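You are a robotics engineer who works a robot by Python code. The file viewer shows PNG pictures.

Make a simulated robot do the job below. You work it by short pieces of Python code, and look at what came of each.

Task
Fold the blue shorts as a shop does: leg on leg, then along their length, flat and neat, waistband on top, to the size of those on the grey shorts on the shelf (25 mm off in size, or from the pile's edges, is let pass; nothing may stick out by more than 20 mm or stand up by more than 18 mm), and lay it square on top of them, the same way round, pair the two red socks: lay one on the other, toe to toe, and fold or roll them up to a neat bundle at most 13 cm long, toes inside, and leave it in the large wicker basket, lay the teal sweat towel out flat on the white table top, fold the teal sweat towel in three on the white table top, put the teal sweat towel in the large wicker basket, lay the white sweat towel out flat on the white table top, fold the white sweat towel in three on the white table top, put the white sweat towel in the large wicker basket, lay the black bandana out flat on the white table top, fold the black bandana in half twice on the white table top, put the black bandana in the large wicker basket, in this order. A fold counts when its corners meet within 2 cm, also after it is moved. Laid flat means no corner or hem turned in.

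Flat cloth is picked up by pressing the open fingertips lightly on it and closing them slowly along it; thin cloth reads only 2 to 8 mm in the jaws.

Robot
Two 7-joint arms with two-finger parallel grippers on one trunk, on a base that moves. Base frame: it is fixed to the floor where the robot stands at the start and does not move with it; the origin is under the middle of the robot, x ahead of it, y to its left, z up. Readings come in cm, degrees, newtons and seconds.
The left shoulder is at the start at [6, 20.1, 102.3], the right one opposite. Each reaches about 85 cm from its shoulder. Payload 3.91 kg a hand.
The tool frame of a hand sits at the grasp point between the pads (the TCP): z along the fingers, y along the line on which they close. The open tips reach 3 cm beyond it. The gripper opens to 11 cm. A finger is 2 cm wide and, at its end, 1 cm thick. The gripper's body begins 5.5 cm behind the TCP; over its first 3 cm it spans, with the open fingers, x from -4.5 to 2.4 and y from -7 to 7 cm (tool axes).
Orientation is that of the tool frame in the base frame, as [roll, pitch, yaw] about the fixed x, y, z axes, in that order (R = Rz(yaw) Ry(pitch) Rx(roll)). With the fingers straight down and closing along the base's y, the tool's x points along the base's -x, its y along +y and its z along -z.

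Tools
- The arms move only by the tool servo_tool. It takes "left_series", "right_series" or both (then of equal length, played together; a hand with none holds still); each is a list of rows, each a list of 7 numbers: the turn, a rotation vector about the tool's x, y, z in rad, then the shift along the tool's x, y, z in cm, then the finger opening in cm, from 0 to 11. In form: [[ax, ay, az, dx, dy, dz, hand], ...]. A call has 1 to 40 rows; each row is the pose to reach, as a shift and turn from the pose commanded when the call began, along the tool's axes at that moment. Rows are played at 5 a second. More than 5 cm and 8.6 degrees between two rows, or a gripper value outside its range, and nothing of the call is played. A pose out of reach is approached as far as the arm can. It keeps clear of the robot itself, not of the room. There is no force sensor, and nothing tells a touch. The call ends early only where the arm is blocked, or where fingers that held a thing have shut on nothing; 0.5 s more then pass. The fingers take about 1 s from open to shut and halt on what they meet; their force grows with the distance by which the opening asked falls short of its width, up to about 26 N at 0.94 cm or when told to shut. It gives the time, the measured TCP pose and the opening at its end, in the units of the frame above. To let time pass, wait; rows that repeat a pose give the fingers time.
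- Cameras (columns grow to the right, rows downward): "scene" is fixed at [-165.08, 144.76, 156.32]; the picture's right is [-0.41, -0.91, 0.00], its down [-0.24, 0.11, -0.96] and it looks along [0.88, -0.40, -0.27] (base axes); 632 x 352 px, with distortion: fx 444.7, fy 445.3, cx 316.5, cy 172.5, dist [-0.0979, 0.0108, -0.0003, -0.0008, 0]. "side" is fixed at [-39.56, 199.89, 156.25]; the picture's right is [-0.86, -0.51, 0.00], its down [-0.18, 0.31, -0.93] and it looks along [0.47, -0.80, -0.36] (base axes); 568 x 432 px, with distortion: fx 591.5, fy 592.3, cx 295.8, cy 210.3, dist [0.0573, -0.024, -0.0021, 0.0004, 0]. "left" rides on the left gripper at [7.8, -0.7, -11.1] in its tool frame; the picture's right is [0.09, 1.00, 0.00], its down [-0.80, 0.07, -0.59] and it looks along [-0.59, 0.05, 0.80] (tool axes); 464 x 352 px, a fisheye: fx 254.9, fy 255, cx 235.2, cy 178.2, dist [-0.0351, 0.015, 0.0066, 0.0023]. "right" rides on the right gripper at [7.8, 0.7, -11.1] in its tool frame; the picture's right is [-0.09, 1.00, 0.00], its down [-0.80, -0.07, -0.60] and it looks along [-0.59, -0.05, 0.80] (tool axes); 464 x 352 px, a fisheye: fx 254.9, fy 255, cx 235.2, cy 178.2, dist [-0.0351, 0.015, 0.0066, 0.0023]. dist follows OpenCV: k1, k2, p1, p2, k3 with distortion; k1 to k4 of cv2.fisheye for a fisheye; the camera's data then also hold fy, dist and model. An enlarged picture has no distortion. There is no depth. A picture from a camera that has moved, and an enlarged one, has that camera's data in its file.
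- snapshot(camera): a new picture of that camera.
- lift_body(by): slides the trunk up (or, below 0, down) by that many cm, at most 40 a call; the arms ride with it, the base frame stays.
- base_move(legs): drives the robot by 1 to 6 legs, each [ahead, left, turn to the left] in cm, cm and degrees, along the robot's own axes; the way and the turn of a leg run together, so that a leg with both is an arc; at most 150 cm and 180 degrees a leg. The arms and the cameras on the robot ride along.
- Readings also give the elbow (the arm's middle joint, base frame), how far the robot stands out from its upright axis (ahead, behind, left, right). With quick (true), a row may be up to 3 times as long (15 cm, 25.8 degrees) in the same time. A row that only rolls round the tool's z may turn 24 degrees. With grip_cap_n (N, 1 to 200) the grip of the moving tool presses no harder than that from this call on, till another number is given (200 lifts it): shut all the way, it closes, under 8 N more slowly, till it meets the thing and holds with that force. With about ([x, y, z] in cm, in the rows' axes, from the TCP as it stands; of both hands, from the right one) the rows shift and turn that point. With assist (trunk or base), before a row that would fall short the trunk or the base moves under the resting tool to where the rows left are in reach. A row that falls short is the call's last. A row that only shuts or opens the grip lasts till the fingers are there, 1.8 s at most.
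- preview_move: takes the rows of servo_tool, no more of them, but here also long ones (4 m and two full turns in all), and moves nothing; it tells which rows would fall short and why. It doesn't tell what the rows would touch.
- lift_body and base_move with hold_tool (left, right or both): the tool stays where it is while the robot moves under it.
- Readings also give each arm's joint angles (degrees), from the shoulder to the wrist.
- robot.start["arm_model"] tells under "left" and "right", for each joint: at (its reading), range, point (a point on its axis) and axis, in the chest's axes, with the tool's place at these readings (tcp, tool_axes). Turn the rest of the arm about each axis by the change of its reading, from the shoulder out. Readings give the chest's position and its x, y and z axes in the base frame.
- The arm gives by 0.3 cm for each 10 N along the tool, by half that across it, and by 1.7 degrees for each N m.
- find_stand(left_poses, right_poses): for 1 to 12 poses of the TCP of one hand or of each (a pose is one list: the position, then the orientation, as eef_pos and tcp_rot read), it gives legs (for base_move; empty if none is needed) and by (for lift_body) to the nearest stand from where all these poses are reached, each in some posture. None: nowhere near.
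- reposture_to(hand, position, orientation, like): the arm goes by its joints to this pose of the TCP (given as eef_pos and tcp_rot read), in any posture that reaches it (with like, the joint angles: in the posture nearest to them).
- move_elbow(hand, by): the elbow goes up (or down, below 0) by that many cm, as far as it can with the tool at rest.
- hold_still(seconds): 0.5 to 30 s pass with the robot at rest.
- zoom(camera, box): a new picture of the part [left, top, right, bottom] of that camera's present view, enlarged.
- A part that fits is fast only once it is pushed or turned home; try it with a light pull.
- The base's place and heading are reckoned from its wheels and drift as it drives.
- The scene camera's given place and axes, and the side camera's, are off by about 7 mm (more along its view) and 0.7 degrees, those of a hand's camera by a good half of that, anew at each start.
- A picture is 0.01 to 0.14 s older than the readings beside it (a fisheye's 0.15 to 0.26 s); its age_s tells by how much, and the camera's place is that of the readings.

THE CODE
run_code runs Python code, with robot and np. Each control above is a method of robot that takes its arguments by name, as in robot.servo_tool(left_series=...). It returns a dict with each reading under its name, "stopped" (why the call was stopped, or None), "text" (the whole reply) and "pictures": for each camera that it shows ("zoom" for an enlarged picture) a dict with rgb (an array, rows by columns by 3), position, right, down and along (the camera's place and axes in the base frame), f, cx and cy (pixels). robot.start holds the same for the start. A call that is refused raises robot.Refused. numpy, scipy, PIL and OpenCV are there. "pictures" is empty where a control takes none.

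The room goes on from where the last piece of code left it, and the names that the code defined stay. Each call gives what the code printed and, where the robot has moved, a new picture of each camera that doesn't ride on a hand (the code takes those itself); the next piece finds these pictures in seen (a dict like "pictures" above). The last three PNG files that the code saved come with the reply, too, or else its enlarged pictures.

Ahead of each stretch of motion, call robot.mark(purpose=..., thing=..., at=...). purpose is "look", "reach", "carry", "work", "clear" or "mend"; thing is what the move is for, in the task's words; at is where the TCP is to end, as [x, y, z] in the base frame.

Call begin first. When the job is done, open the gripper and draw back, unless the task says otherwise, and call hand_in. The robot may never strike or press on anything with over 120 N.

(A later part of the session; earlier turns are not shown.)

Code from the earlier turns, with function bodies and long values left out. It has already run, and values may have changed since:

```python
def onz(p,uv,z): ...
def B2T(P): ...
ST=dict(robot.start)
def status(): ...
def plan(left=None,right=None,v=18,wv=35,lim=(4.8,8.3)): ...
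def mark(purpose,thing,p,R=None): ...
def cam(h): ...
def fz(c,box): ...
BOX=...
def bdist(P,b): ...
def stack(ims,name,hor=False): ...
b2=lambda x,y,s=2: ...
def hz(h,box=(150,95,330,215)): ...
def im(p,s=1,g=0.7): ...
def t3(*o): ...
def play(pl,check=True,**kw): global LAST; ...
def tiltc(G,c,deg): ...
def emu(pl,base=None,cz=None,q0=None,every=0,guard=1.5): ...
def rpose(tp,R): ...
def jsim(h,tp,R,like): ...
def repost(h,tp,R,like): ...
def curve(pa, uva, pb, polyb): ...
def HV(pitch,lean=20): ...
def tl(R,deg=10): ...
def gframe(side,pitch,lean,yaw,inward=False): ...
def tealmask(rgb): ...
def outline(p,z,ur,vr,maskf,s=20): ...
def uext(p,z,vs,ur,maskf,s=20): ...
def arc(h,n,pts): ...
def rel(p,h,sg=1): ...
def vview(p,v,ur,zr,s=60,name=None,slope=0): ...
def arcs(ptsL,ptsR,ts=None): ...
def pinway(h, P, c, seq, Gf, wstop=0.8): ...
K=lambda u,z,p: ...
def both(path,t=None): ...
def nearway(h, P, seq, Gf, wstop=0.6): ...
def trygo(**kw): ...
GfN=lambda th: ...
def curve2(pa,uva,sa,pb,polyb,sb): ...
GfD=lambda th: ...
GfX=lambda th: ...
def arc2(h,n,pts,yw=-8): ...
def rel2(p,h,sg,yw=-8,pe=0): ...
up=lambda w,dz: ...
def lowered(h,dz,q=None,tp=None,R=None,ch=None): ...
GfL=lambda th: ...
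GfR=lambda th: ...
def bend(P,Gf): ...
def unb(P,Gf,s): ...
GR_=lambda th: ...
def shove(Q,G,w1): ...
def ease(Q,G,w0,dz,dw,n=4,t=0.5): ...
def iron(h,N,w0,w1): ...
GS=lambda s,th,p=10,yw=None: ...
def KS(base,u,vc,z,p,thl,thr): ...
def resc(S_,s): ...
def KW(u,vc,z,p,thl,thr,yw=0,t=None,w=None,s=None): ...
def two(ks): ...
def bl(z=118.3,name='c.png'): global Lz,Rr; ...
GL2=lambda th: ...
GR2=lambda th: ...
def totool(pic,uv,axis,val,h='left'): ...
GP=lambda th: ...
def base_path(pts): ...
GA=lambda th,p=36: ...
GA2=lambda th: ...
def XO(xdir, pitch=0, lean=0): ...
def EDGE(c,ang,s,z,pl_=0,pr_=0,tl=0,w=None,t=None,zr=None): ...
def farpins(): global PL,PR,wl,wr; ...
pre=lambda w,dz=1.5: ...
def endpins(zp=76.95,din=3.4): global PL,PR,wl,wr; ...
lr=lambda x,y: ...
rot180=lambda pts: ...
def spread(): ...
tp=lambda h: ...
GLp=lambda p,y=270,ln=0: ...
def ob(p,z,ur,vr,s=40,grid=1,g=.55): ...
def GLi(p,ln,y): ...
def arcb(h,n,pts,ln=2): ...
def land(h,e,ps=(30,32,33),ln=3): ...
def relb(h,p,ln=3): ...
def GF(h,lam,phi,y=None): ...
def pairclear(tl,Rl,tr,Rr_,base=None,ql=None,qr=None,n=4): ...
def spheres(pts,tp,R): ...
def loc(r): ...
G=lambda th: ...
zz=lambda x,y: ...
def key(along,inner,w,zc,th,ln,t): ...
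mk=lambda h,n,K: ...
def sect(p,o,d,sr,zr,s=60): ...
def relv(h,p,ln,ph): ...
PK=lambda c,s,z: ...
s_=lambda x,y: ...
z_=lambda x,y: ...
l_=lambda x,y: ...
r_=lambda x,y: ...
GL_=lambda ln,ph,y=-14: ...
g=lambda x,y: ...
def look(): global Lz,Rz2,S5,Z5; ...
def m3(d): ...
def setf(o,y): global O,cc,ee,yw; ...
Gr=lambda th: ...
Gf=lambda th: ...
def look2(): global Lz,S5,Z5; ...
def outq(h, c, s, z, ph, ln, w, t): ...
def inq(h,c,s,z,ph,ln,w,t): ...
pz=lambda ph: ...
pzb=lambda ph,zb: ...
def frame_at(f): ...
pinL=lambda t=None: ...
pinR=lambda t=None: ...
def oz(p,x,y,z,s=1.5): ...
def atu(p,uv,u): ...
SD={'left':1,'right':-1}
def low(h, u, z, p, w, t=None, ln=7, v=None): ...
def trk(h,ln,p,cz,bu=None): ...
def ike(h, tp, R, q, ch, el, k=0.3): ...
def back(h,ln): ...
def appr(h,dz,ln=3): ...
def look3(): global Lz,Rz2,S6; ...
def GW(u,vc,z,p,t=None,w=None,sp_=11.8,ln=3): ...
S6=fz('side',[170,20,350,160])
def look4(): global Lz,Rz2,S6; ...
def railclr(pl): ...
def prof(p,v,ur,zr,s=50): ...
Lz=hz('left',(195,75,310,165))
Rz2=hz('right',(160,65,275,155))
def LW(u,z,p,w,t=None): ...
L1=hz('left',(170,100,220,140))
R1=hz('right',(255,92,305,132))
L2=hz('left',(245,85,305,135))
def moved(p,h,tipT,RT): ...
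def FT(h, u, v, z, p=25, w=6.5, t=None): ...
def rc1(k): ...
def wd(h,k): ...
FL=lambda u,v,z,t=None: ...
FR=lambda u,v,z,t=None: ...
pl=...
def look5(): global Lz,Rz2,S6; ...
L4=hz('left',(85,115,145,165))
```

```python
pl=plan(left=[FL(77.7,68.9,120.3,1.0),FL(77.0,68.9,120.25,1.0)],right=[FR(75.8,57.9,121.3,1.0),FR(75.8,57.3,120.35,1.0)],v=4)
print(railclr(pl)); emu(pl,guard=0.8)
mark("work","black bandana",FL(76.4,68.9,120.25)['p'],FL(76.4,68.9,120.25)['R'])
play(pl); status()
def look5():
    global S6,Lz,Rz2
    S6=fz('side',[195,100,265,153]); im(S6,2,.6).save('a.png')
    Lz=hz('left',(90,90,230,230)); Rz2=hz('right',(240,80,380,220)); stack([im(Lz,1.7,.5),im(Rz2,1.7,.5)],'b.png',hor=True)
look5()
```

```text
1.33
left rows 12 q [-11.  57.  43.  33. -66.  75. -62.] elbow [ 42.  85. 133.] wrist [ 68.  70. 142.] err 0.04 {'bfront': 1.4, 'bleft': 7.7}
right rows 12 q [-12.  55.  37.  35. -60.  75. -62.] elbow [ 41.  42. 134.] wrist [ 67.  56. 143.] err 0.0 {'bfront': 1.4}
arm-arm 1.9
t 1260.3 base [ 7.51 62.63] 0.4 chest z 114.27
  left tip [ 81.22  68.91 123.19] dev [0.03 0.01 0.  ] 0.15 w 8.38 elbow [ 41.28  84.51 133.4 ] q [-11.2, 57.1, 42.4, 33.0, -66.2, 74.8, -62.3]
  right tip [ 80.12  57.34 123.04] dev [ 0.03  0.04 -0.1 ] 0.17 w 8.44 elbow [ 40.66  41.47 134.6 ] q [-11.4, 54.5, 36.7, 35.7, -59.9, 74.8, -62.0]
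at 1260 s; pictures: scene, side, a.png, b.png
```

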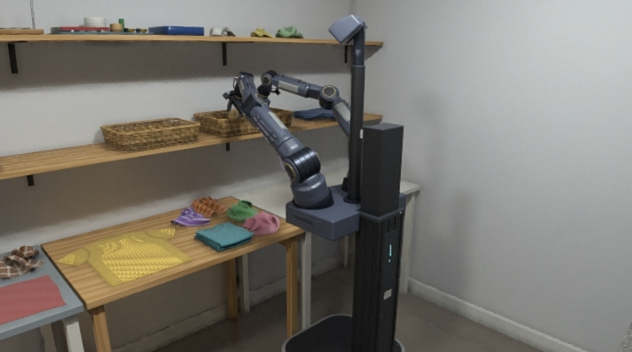

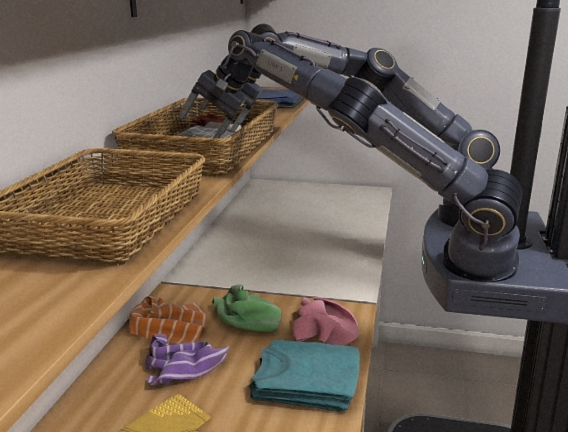

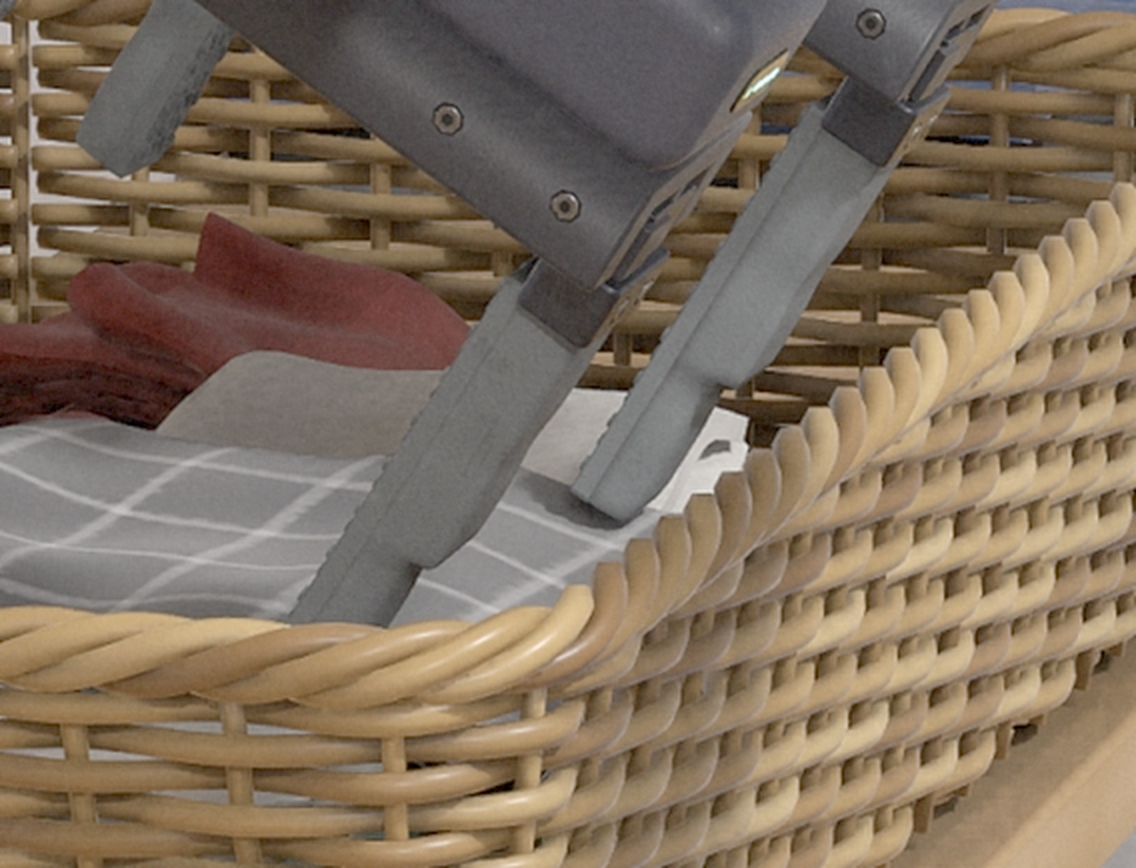

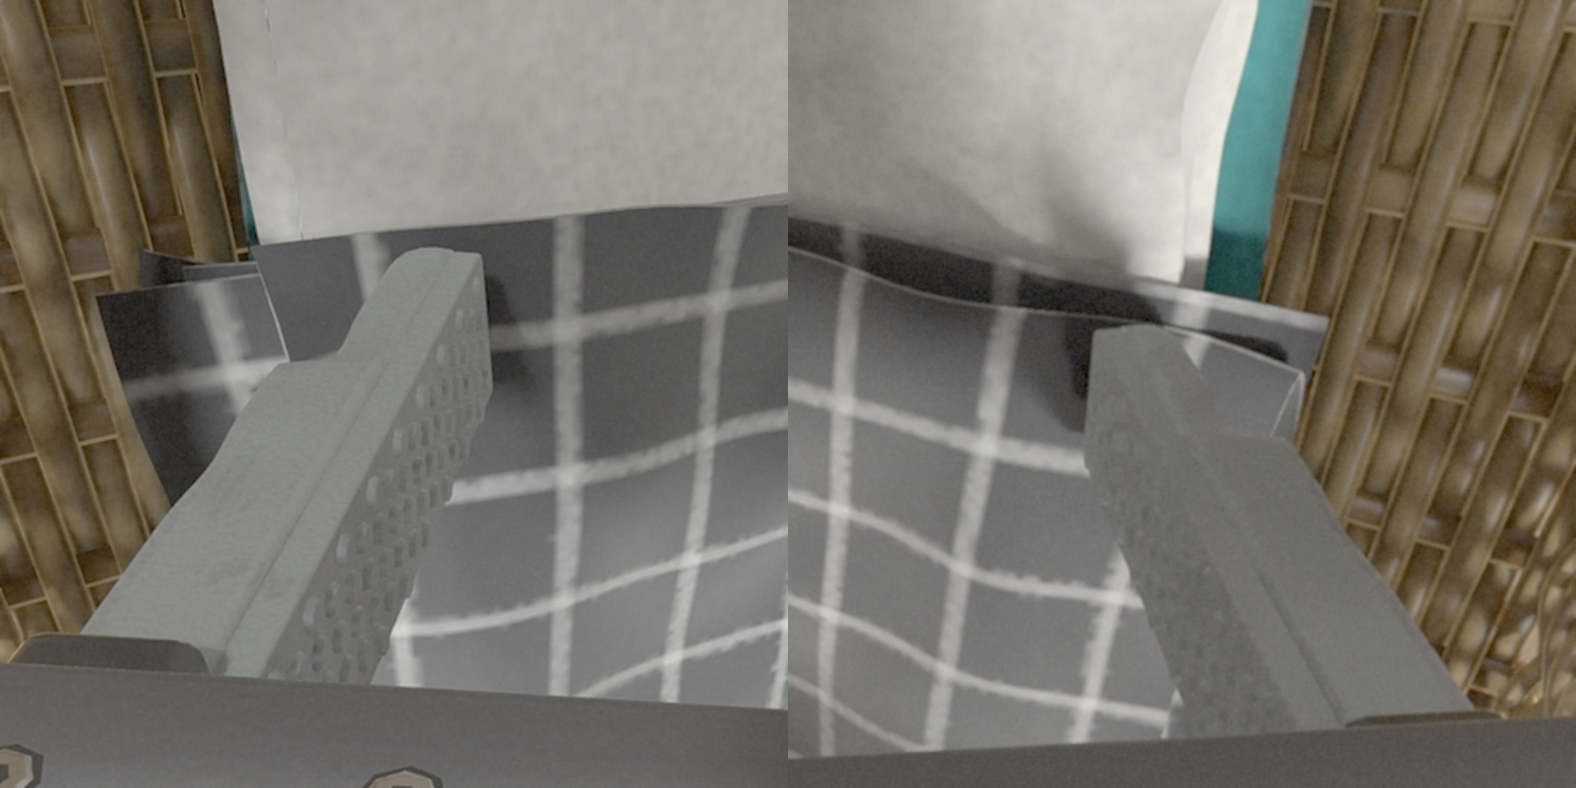

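```python
def oz(p,x,y,s,zs): return [np.round(B2T(onz(p,b2(x,y,s),z)[0]),2).tolist() for z in zs]
for n,(x,y),zs in [('D',(254,246),(120,120.6)),('Dl1',(366,235),(120.3,120.6)),('C',(97,295),(118.5,119,119.5)),('A',(140,250),(118,118.5,119)),('B',(182,265),(118.8,119.3)),('Cl1',(202,283),(119.3,119.8))]:
    print(n,oz(Lz,x,y,1.7,zs))
print('before')
for n,(x,y),zs in [('D',(714,370),(120,120.6)),('Dl1',(1045,325),(120.3,120.6)),('C',(218,360),(118.5,119,119.5)),('A',(278,287),(118,118.5,119)),('B',(408,335),(118.8,119.3)),('Cl1',(520,365),(119.3,119.8))]:
    print(n,oz(L4,x,y,2.4,zs))
L5=hz('left',(245,75,315,135)); L6=hz('left',(105,120,165,170)); stack([im(L6,1.7,.45),im(L5,1.7,.45)],'a.png',hor=True)
```

```text
D [[75.28, 70.17, 120.0], [75.18, 70.48, 120.6]]
Dl1 [[76.47, 70.19, 120.3], [76.4, 70.35, 120.6]]
C [[73.65, 69.16, 118.5], [73.63, 69.43, 119.0], [73.61, 69.7, 119.5]]
A [[74.28, 69.38, 118.0], [74.25, 69.63, 118.5], [74.21, 69.88, 119.0]]
B [[74.62, 69.49, 118.8], [74.57, 69.75, 119.3]]
Cl1 [[74.73, 69.47, 119.3], [74.67, 69.74, 119.8]]
before
D [[75.9, 69.79, 120.0], [75.81, 70.09, 120.6]]
Dl1 [[77.23, 69.86, 120.3], [77.16, 70.01, 120.6]]
C [[74.16, 69.52, 118.5], [74.15, 69.75, 119.0], [74.14, 69.98, 119.5]]
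A [[74.5, 69.57, 118.0], [74.48, 69.8, 118.5], [74.45, 70.02, 119.0]]
B [[74.89, 69.62, 118.8], [74.85, 69.85, 119.3]]
Cl1 [[75.24, 69.63, 119.3], [75.19, 69.87, 119.8]]
at 1260 s; pictures: a.png
```

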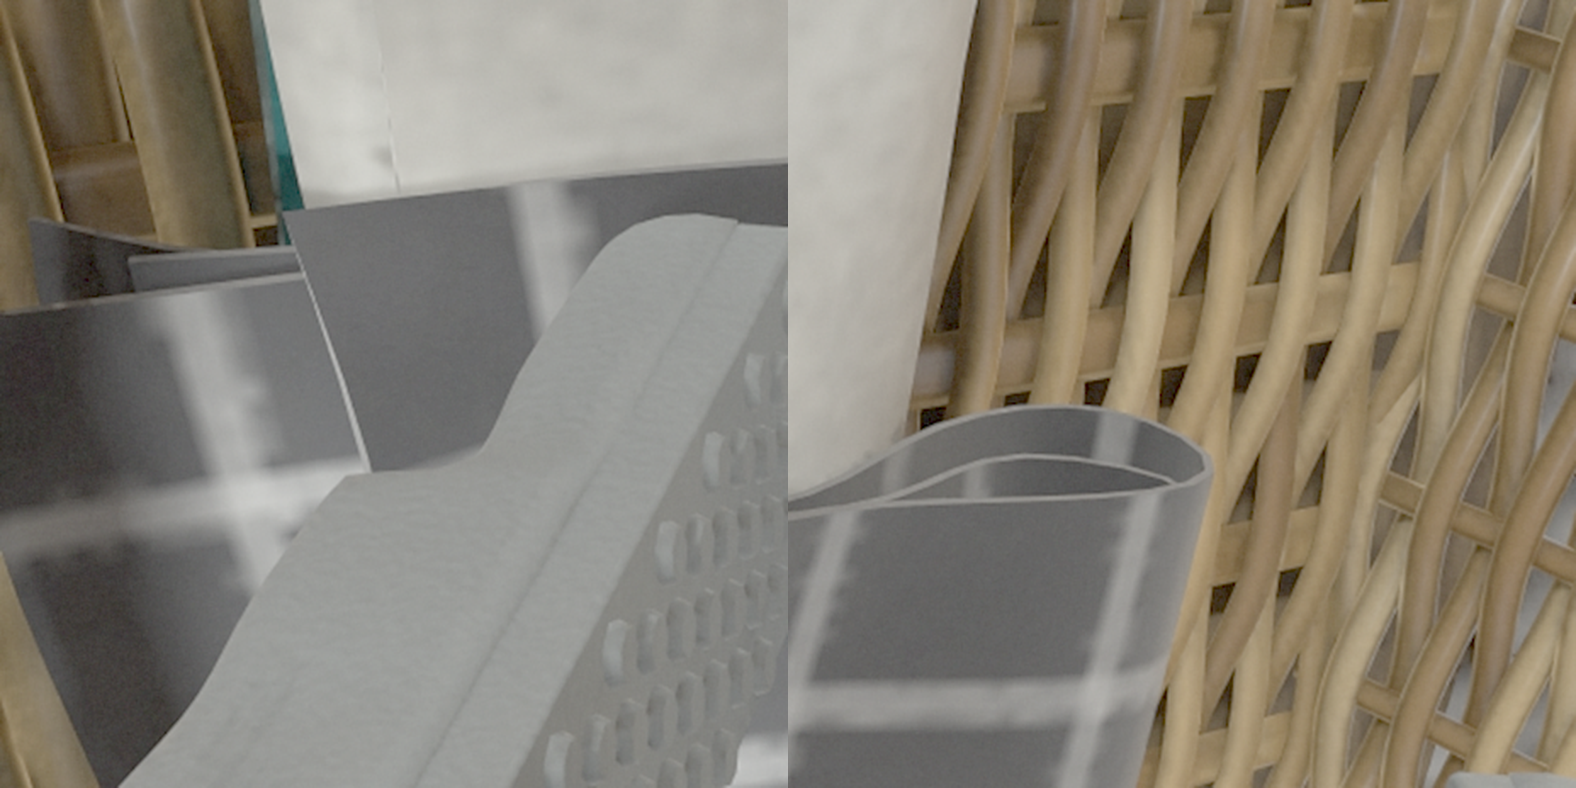

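```python
print('flap edge',oz(L4,728,320,2.4,[120.2]),oz(L6,399,188,1.7,[120.2]))
print('lower edge',oz(L4,620,328,2.4,[119.3]),oz(L6,301,208,1.7,[119.3]))
print('teal edge',oz(L4,578,310,2.4,[117.3]),oz(L6,277,235,1.7,[117.3]))
print('floor',oz(L4,295,222,2.4,[116.8]),oz(L6,47,155,1.7,[116.8]))
for n,a,b,z in [('A',(278,287),(30,218),118.1),('B',(408,335),(128,258),119.2),('Cl1',(520,365),(195,293),119.5),('D',(714,370),(279,212),120.5),('Dl1',(1045,325),(537,182),120.5)]:
    print(n,oz(L4,*a,2.4,[z]),oz(L6,*b,1.7,[z]))
print('loop apex',oz(L2,884,168,2.4,[120.2]),oz(L5,1213-788,465,1.7,[120.2]))
print('line5',oz(L2,820,192,2.4,[120.6]),oz(L5,1143-788,492,1.7,[120.6]))
print('line4',oz(L2,478,192,2.4,[120.7]),oz(L5,848-788,510,1.7,[120.7]))
print('out6',oz(L2,745,115,2.4,[119.2]),oz(L5,1120-788,413,1.7,[119.2]))
print('out7',oz(L2,505,145,2.4,[119.8]),oz(L5,900-788,455,1.7,[119.8]))
print('in7',oz(L2,585,163,2.4,[120.0]),oz(L5,975-788,463,1.7,[120.0]))
print(B2T(L5['position']))
```

```text
flap edge [[75.97, 70.1, 120.2]] [[75.79, 70.28, 120.2]]
lower edge [[75.67, 69.72, 119.3]] [[75.45, 69.81, 119.3]]
teal edge [[75.76, 68.89, 117.3]] [[75.61, 68.63, 117.3]]
floor [[74.71, 69.33, 116.8]] [[74.55, 69.17, 116.8]]
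A [[74.5, 69.62, 118.1]] [[74.26, 69.44, 118.1]]
B [[74.86, 69.81, 119.2]] [[74.57, 69.67, 119.2]]
Cl1 [[75.22, 69.73, 119.5]] [[74.81, 69.55, 119.5]]
D [[75.83, 70.04, 120.5]] [[75.15, 70.43, 120.5]]
Dl1 [[77.18, 69.96, 120.5]] [[76.4, 70.32, 120.5]]
loop apex [[88.16, 69.01, 120.2]] [[88.29, 68.87, 120.2]]
line5 [[87.26, 69.08, 120.6]] [[87.11, 69.03, 120.6]]
line4 [[84.41, 69.4, 120.7]] [[84.08, 69.51, 120.7]]
out6 [[87.79, 69.04, 119.2]] [[88.15, 68.93, 119.2]]
out7 [[85.3, 69.29, 119.8]] [[85.29, 69.33, 119.8]]
in7 [[85.8, 69.19, 120.0]] [[85.87, 69.24, 120.0]]
[ 73.09  77.19 133.59]
at 1260 s; pictures: none, as the robot has not moved
```

```python
pl=plan(left=[FL(75.9,68.7,120.15,1.6)],v=4)
print(railclr(pl)); emu(pl,guard=0.8)
play(pl); status()
L7=hz('left',(105,120,185,190)); L8=hz('left',(255,75,335,140)); stack([im(L7,1.7,.45),im(L8,1.7,.45)],'a.png',hor=True)
Lc=cam('left'); Rc=cam('right'); stack([im(Lc,1.6,.55),im(Rc,1.6,.55)],'b.png',hor=True)
```

```text
1.25
left rows 10 q [-10.  55.  43.  38. -66.  74. -59.] elbow [ 41.  86. 134.] wrist [ 67.  70. 142.] err 0.05 {'bfront': 0.9, 'bleft': 7.7}
arm-arm 2.5
t 1262.6 base [ 7.51 62.63] 0.4 chest z 114.19
  left tip [ 80.17  68.75 123.11] dev [0.08 0.05 0.02] 0.15 w 8.38 elbow [ 40.93  85.74 133.8 ] q [-9.3, 55.4, 45.1, 38.1, -68.3, 74.7, -59.3]
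  right tip [ 80.18  57.34 123.06] dev [ 0.08  0.04 -0.08] 0.07 w 8.44 elbow [ 40.85  41.4  134.3 ] q [-11.0, 54.9, 38.9, 35.2, -61.8, 75.5, -61.9]
at 1263 s; pictures: scene, side, a.png, b.png
```

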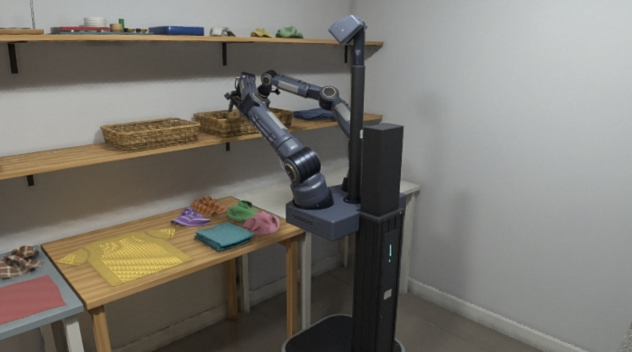

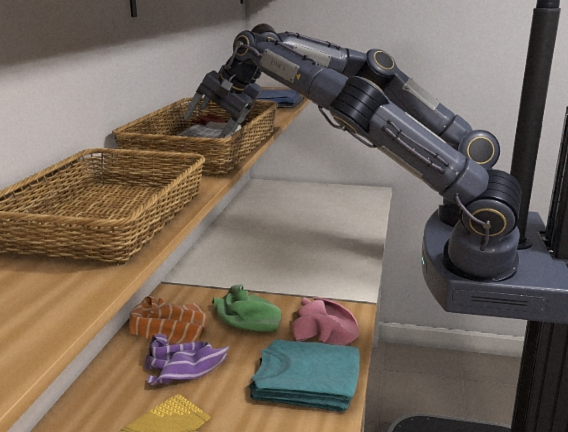

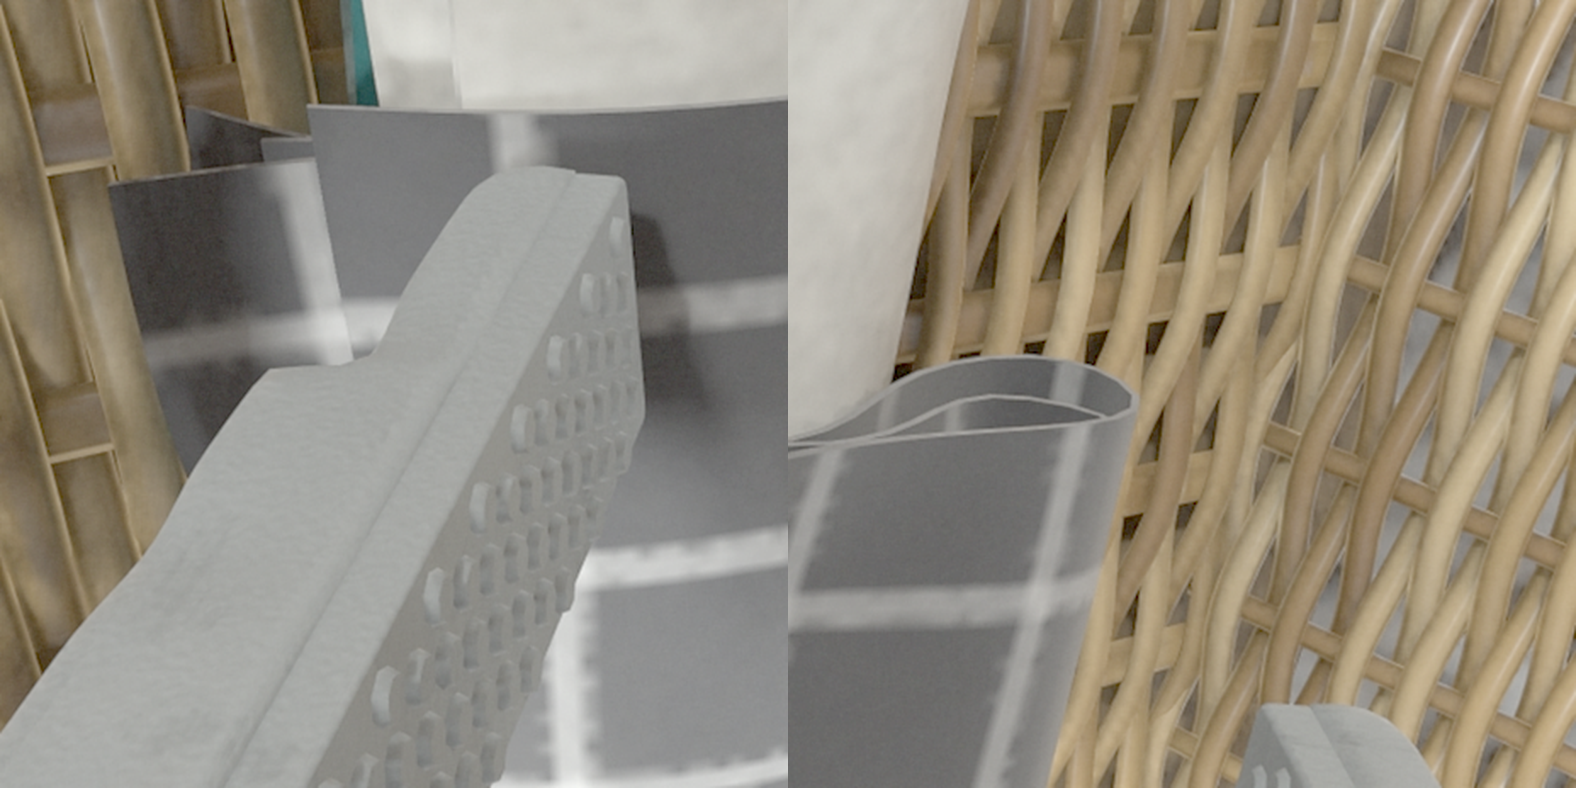

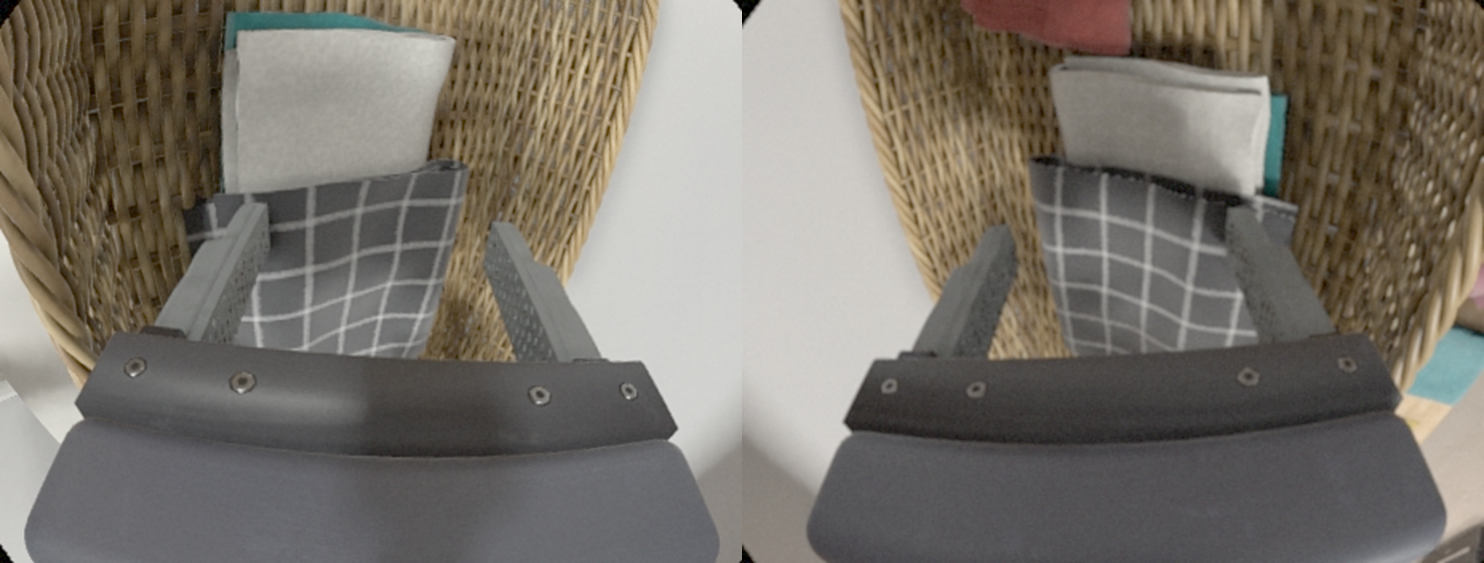

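```python
print('flap edge',oz(L7,461,108,1.7,[120.2]),'lower',oz(L7,379,105,1.7,[119.3]),'floor',oz(L7,207,68,1.7,[116.8]))
for n,b,zs in [('A',(187,104),(117.6,118.1)),('B',(261,139),(118.7,119.2)),('C',(108,184),(118,118.5,119)),('Cl1',(293,163),(119,119.5)),('D',(308,104),(119.5,120,120.5)),('Dl1',(515,113),(120.1,120.5))]:
    print(n,oz(L7,*b,1.7,zs))
print('loop apex',oz(L8,1140-788,400,1.7,[120.2]),'line5',oz(L8,1078-788,422,1.7,[120.6]),'line4',oz(L8,826-788,447,1.7,[120.7]),'out6',oz(L8,1068-788,362,1.7,[119.2]),'in7',oz(L8,954-788,401,1.7,[120.0]))
# lateral baseline of 1.1 cm for things that did not move
print('A',t3((L6,b2(30,218,1.7)),(L7,b2(187,104,1.7))),'B',t3((L6,b2(128,258,1.7)),(L7,b2(261,139,1.7))),'floor',t3((L6,b2(47,155,1.7)),(L7,b2(207,68,1.7))))
```

```text
flap edge [[75.72, 70.21, 120.2]] lower [[75.4, 69.89, 119.3]] floor [[74.75, 69.21, 116.8]]
A [[74.42, 69.33, 117.6], [74.35, 69.57, 118.1]]
B [[74.69, 69.5, 118.7], [74.6, 69.76, 119.2]]
C [[73.71, 69.03, 118.0], [73.65, 69.28, 118.5], [73.6, 69.54, 119.0]]
Cl1 [[74.81, 69.43, 119.0], [74.71, 69.69, 119.5]]
D [[74.89, 70.1, 119.5], [74.79, 70.34, 120.0], [74.69, 70.59, 120.5]]
Dl1 [[76.11, 70.05, 120.1], [75.98, 70.26, 120.5]]
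loop apex [[88.14, 69.03, 120.2]] line5 [[86.87, 69.19, 120.6]] line4 [[83.71, 69.56, 120.7]] out6 [[88.12, 69.03, 119.2]] in7 [[85.83, 69.33, 120.0]]
A (array([ 74.14,  70.24, 119.58]), [0.05, 0.05]) B (array([ 74.51,  69.99, 119.74]), [0.04, 0.04]) floor (array([ 74.31,  70.46, 119.5 ]), [0.01, 0.01])
at 1263 s; pictures: none, as the robot has not moved
```

```python
FL2=lambda u,v,z,t=None:FT('left',u,v,z,37,8.0,t)
print(wd('left',FL2(78.7,68.7,121.0)),rc1(FL2(77.3,68.7,120.1)))
pl=plan(left=[FL(76.3,68.7,121.2,0.6),FL2(78.5,68.7,121.1,0.7),FL2(78.6,68.7,120.2,0.7),FL2(77.4,68.6,120.1,1.5)],v=5)
print(railclr(pl)); emu(pl,guard=0.8)
mark("work","black bandana",FL2(77.4,68.6,120.1)['p'],FL2(77.4,68.6,120.1)['R'])
play(pl); status()
L9=hz('left',(90,120,170,190)); L10=hz('left',(240,75,320,140)); stack([im(L9,1.7,.45),im(L10,1.7,.45)],'a.png',hor=True)
Lc=cam('left'); Rc=cam('right'); stack([im(Lc,1.6,.55),im(Rc,1.6,.55)],'b.png',hor=True)
```

```text
63.2 2.05
1.25
left rows 20 q [ -9.  56.  45.  37. -69.  72. -59.] elbow [ 41.  85. 133.] wrist [ 67.  70. 142.] err 0.04 {'bfront': 0.9, 'bleft': 7.4}
arm-arm 2.4
t 1266.8 base [ 7.51 62.63] 0.4 chest z 114.2
  left tip [ 81.32  68.61 123.05] dev [0.03 0.01 0.02] 0.11 w 7.98 elbow [ 41.13  85.44 133.6 ] q [-9.7, 56.0, 43.8, 37.3, -68.5, 72.0, -59.5]
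  right tip [ 80.15  57.35 123.08] dev [ 0.06  0.05 -0.06] 0.07 w 8.44 elbow [ 40.85  41.4  134.3 ] q [-11.0, 54.9, 38.9, 35.3, -61.8, 75.5, -61.9]
at 1267 s; pictures: scene, side, a.png, b.png
```

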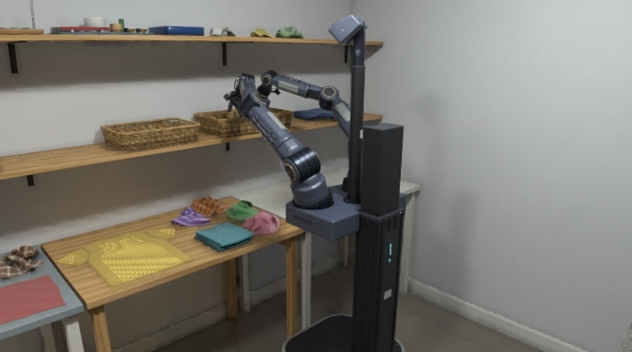

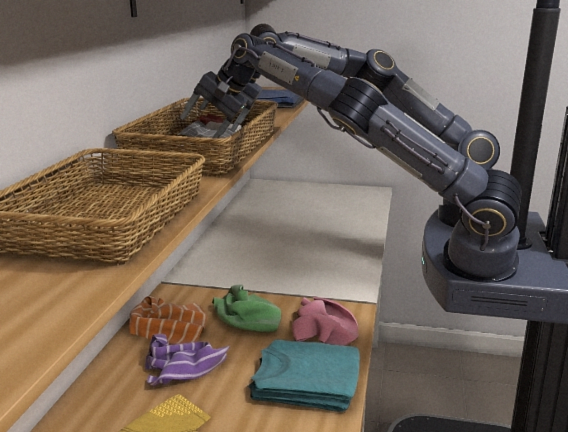

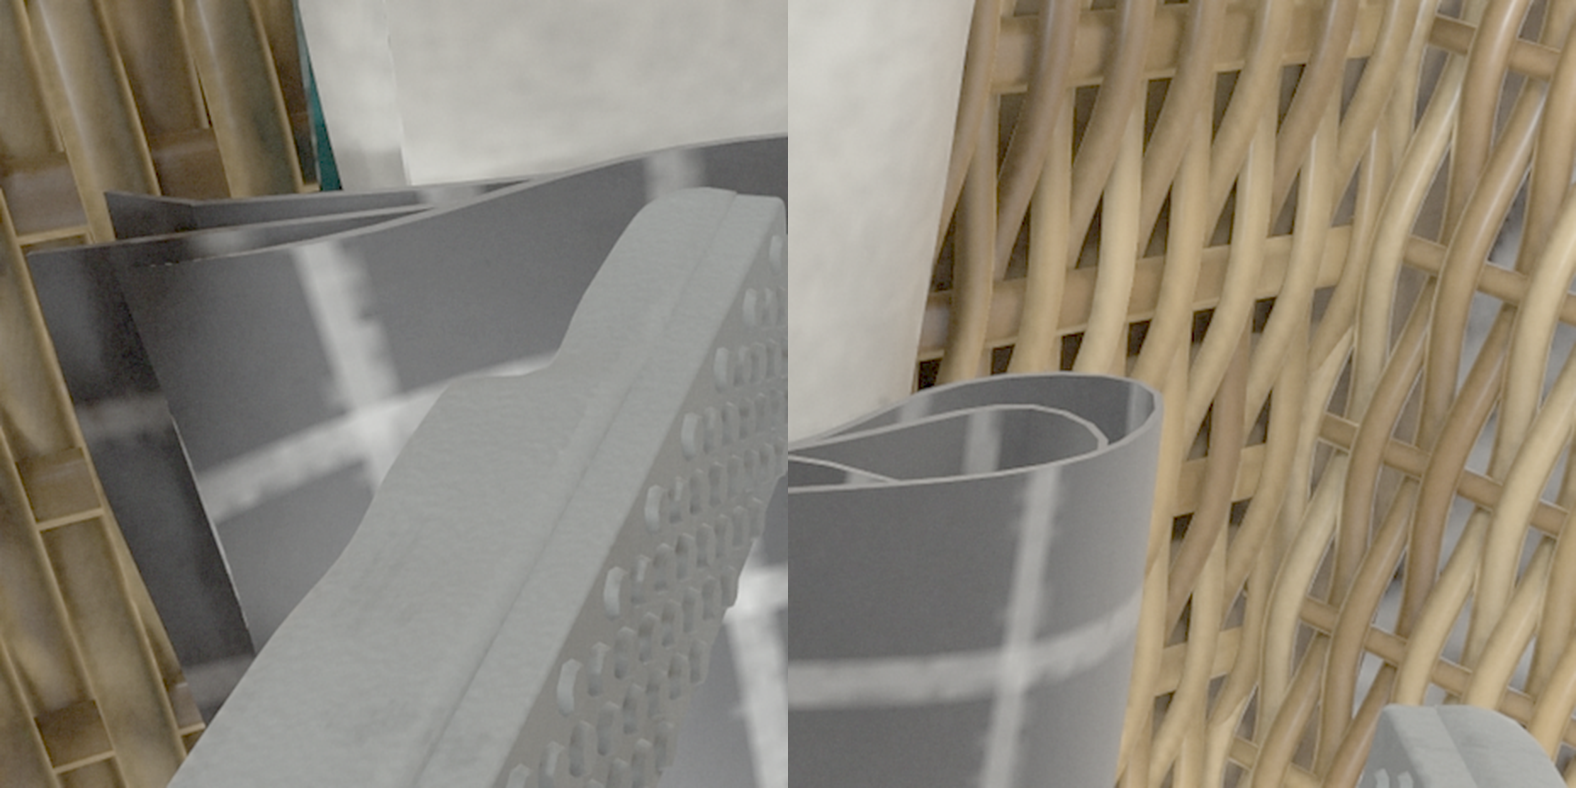

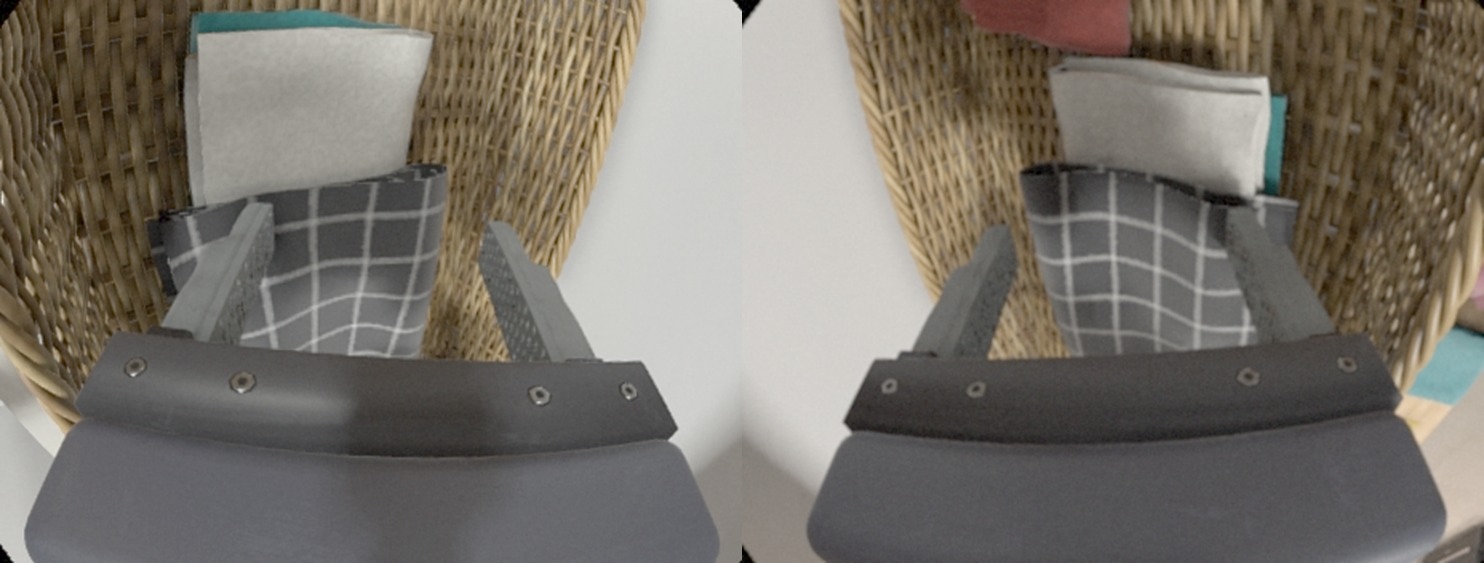

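```python
print('flap edge',oz(L9,409,183,1.7,[120.2]),'lower',oz(L9,342,188,1.7,[119.3]))
for n,b,zs in [('A',(105,191),(117.6,118.1,119)),('B',(190,204),(118.7,119.2,119.7)),('C',(27,254),(118,118.5,119,120)),('Cl1',(215,235),(119,119.5,120)),('D',(115,268),(119.5,120,120.5,121)),('Dl1',(315,245),(120.1,120.5,121)),('Dl2',(672,150),(120.1,120.5))]:
    print(n,oz(L9,*b,1.7,zs))
print('loop apex',oz(L10,1163-788,410,1.7,[120.2]),'line5',oz(L10,1045-788,465,1.7,[120.6,121.2]),'out6',oz(L10,1138-788,385,1.7,[119.2,119.8]),'in7',oz(L10,984-788,410,1.7,[120.0]))
S8=fz('side',[175,100,255,160]); im(S8,2,.55).save('a.png')
R3=hz('right',(300,100,370,160)); im(R3,2,.5).save('b.png')
```

```text
flap edge [[75.56, 70.11, 120.2]] lower [[75.3, 69.71, 119.3]]
A [[74.0, 69.19, 117.6], [73.97, 69.44, 118.1], [73.9, 69.89, 119.0]]
B [[74.4, 69.52, 118.7], [74.35, 69.77, 119.2], [74.29, 70.03, 119.7]]
C [[73.37, 69.04, 118.0], [73.35, 69.3, 118.5], [73.33, 69.56, 119.0], [73.29, 70.08, 120.0]]
Cl1 [[74.46, 69.4, 119.0], [74.41, 69.67, 119.5], [74.35, 69.93, 120.0]]
D [[73.77, 69.59, 119.5], [73.73, 69.86, 120.0], [73.7, 70.13, 120.5], [73.66, 70.4, 121.0]]
Dl1 [[74.9, 69.76, 120.1], [74.84, 69.98, 120.5], [74.76, 70.26, 121.0]]
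Dl2 [[77.42, 69.87, 120.1], [77.27, 70.09, 120.5]]
loop apex [[87.97, 68.86, 120.2]] line5 [[86.15, 68.87, 120.6], [85.51, 69.26, 121.2]] out6 [[88.71, 68.56, 119.2], [88.03, 68.92, 119.8]] in7 [[85.92, 69.17, 120.0]]
at 1267 s; pictures: a.png, b.png
```

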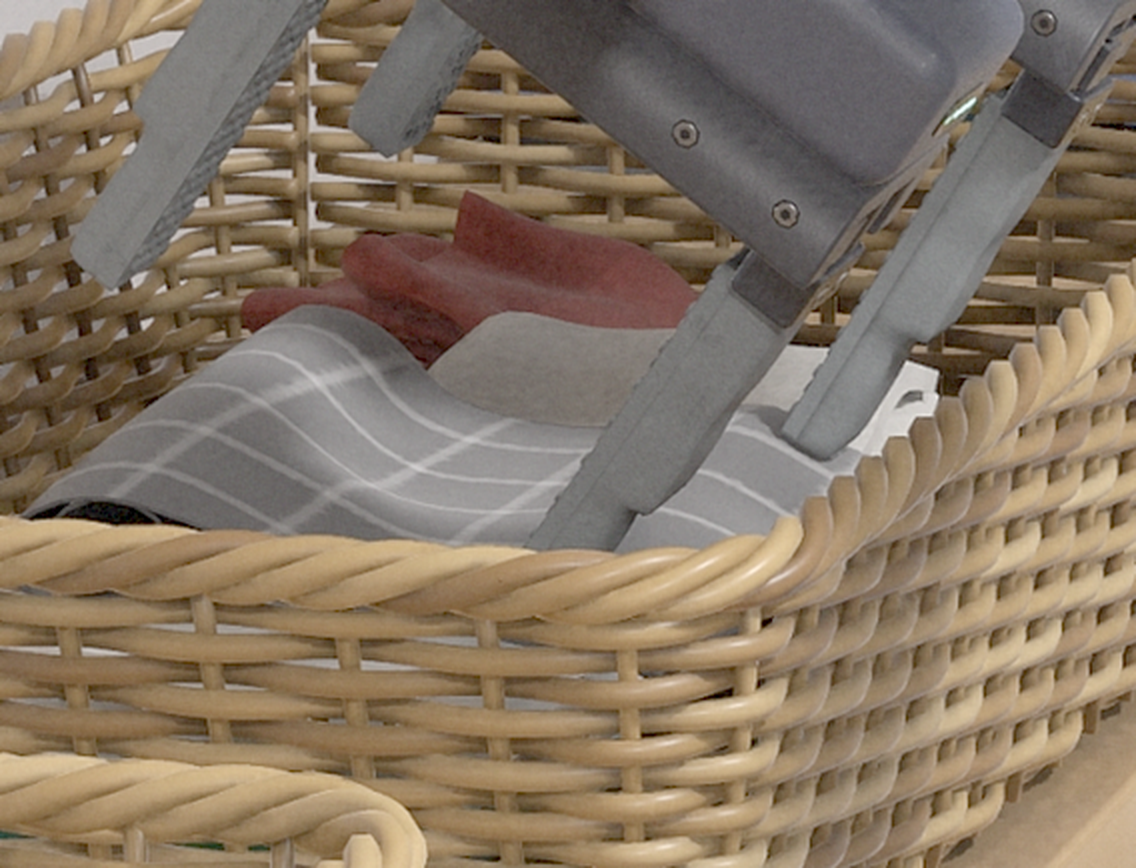

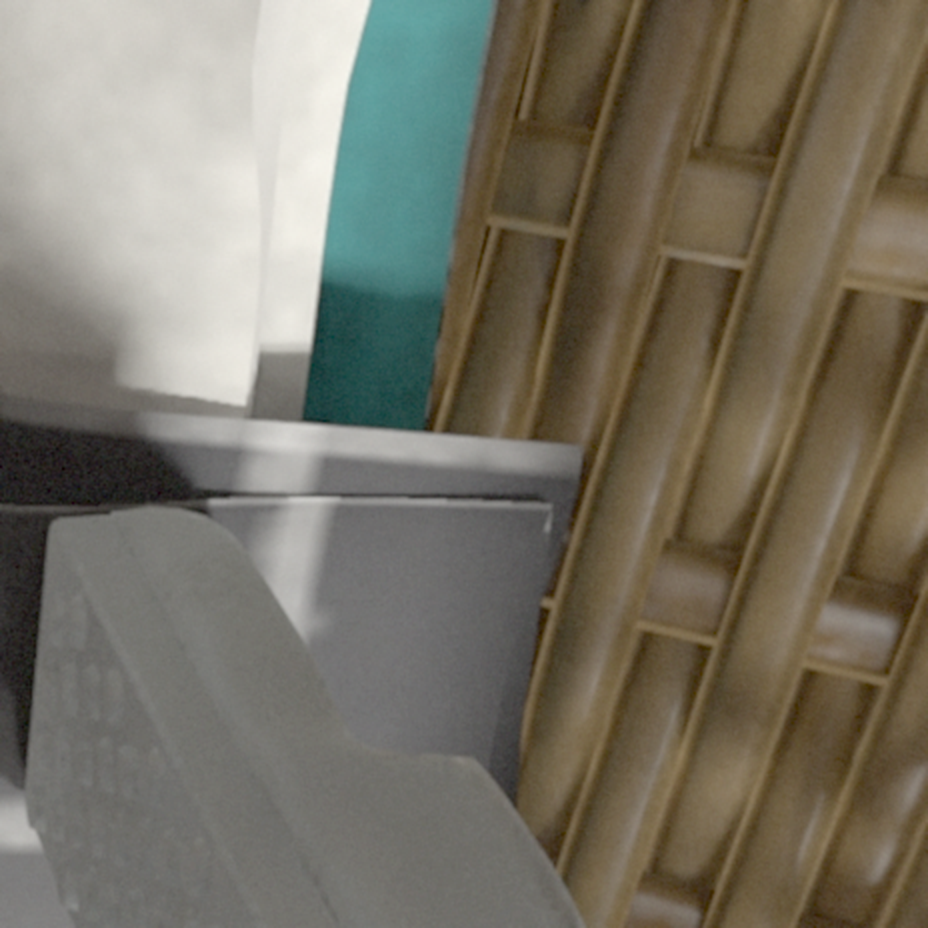

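```python
pl=plan(left=[FL2(77.3,68.6,121.2,0.8),FT('left',75.0,69.0,126.0,36,7.5,0.9)],right=[FR(75.8,57.3,121.5,0.8),FT('right',73.5,57.5,127.5,33,7.5,0.9)],v=8)
print(railclr(pl)); emu(pl,guard=0.8)
k=FT('left',75.0,69.0,126.0,36,7.5); mark("clear","black bandana",k['p'],k['R'])
play(pl); status()
Lc=cam('left'); Rc=cam('right'); stack([im(Lc,1.6,.55),im(Rc,1.6,.55)],'b.png',hor=True)
S8=fz('side',[175,100,255,160]); im(S8,2,.55).save('a.png')
```

```text
1.33
left rows 11 q [-13.  53.  45.  32. -67.  80. -63.] elbow [ 40.  84. 135.] wrist [ 65.  70. 148.] err 0.02 {'upper': 5.5, 'bfront': 0.9, 'bleft': 7.4}
right rows 11 q [-17.  53.  39.  26. -62.  85. -66.] elbow [ 40.  43. 136.] wrist [ 65.  56. 150.] err 0.03 {'upper': 3.6, 'bfront': 1.4}
arm-arm 2.4
t 1269.8 base [ 7.51 62.63] 0.4 chest z 114.2
  left tip [ 78.79  69.04 128.75] dev [0.06 0.04 0.04] 0.18 w 7.58 elbow [ 39.57  84.57 135.6 ] q [-13.5, 52.7, 43.7, 31.8, -66.4, 79.6, -63.0]
  right tip [ 77.45  57.59 130.02] dev [0.08 0.09 0.01] 0.17 w 7.45 elbow [ 39.35  43.53 136.2 ] q [-17.3, 52.7, 38.0, 25.7, -60.7, 84.9, -66.1]
at 1270 s; pictures: scene, side, b.png, a.png
```

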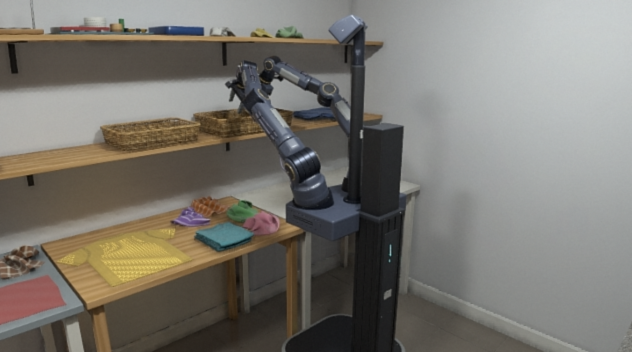

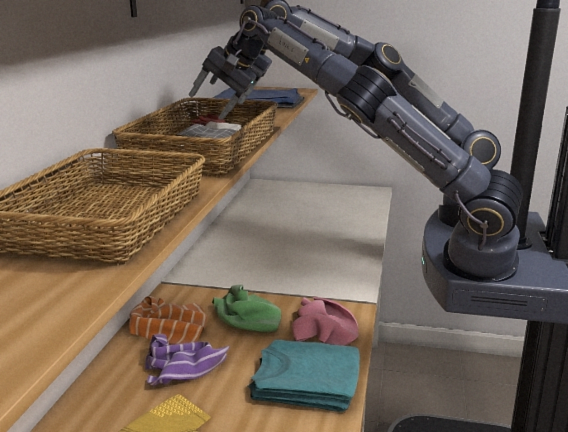

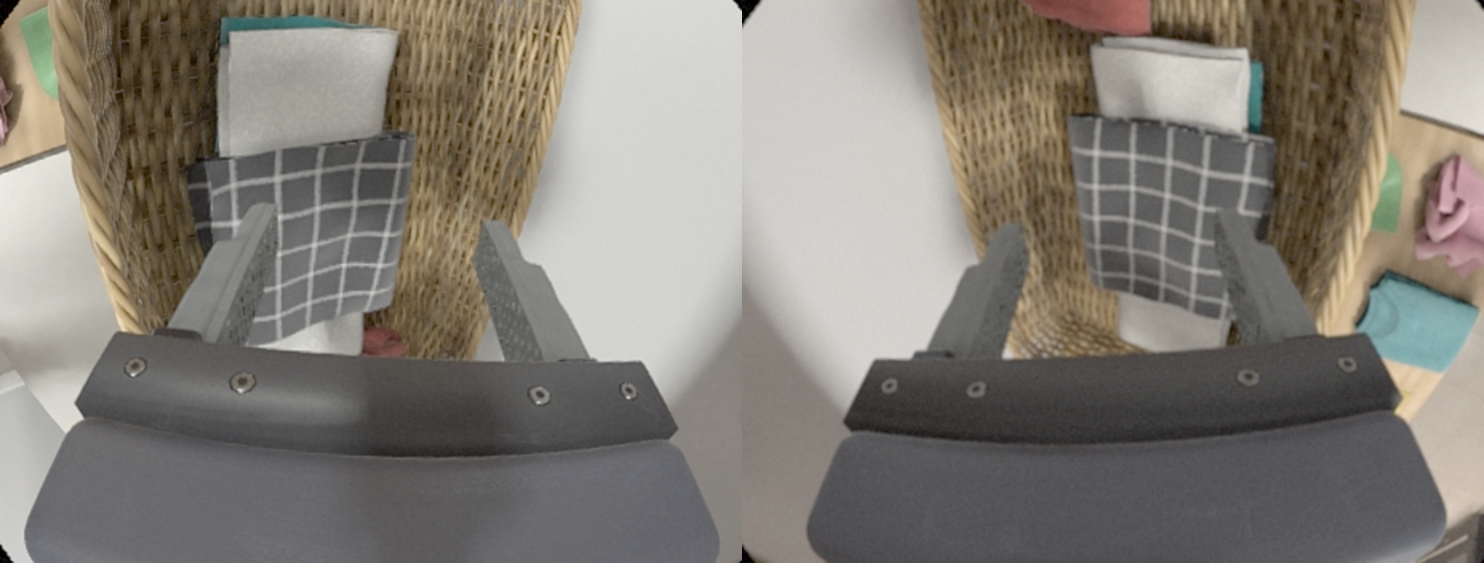

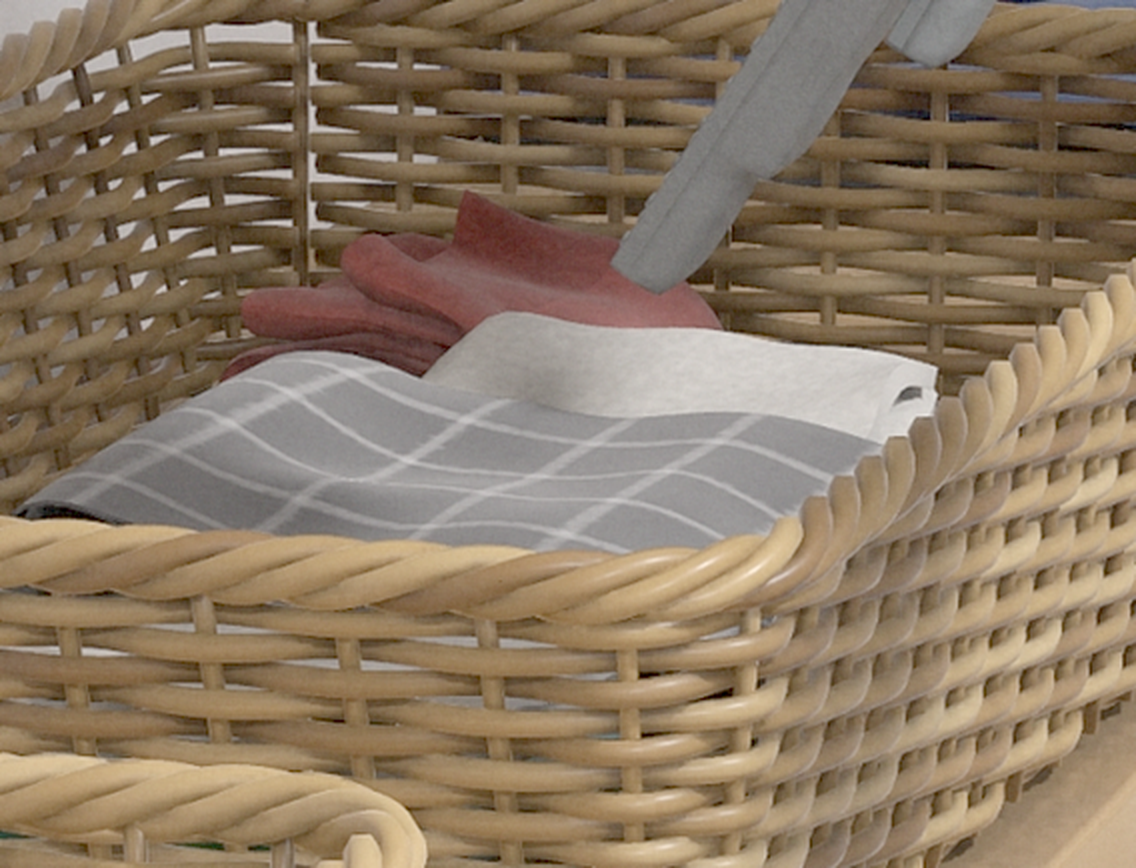

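```python
L11=hz('left',(110,82,150,122)); R11=hz('right',(300,70,345,110)); stack([im(L11,1.7,.42),im(R11,1.7,.45)],'a.png',hor=True)
Lc=hz('left',(110,70,270,230)); Rc=hz('right',(190,60,345,215)); stack([im(Lc,1.7,.5),im(Rc,1.7,.5)],'b.png',hor=True)
L12=hz('left',(215,65,270,110)); im(L12,2,.45).save('c.png')
print(B2T(L11['position']),B2T(R11['position']))
```

```text
[ 70.41  77.36 138.95] [ 69.44  48.91 141.14]
at 1270 s; pictures: a.png, b.png, c.png
```

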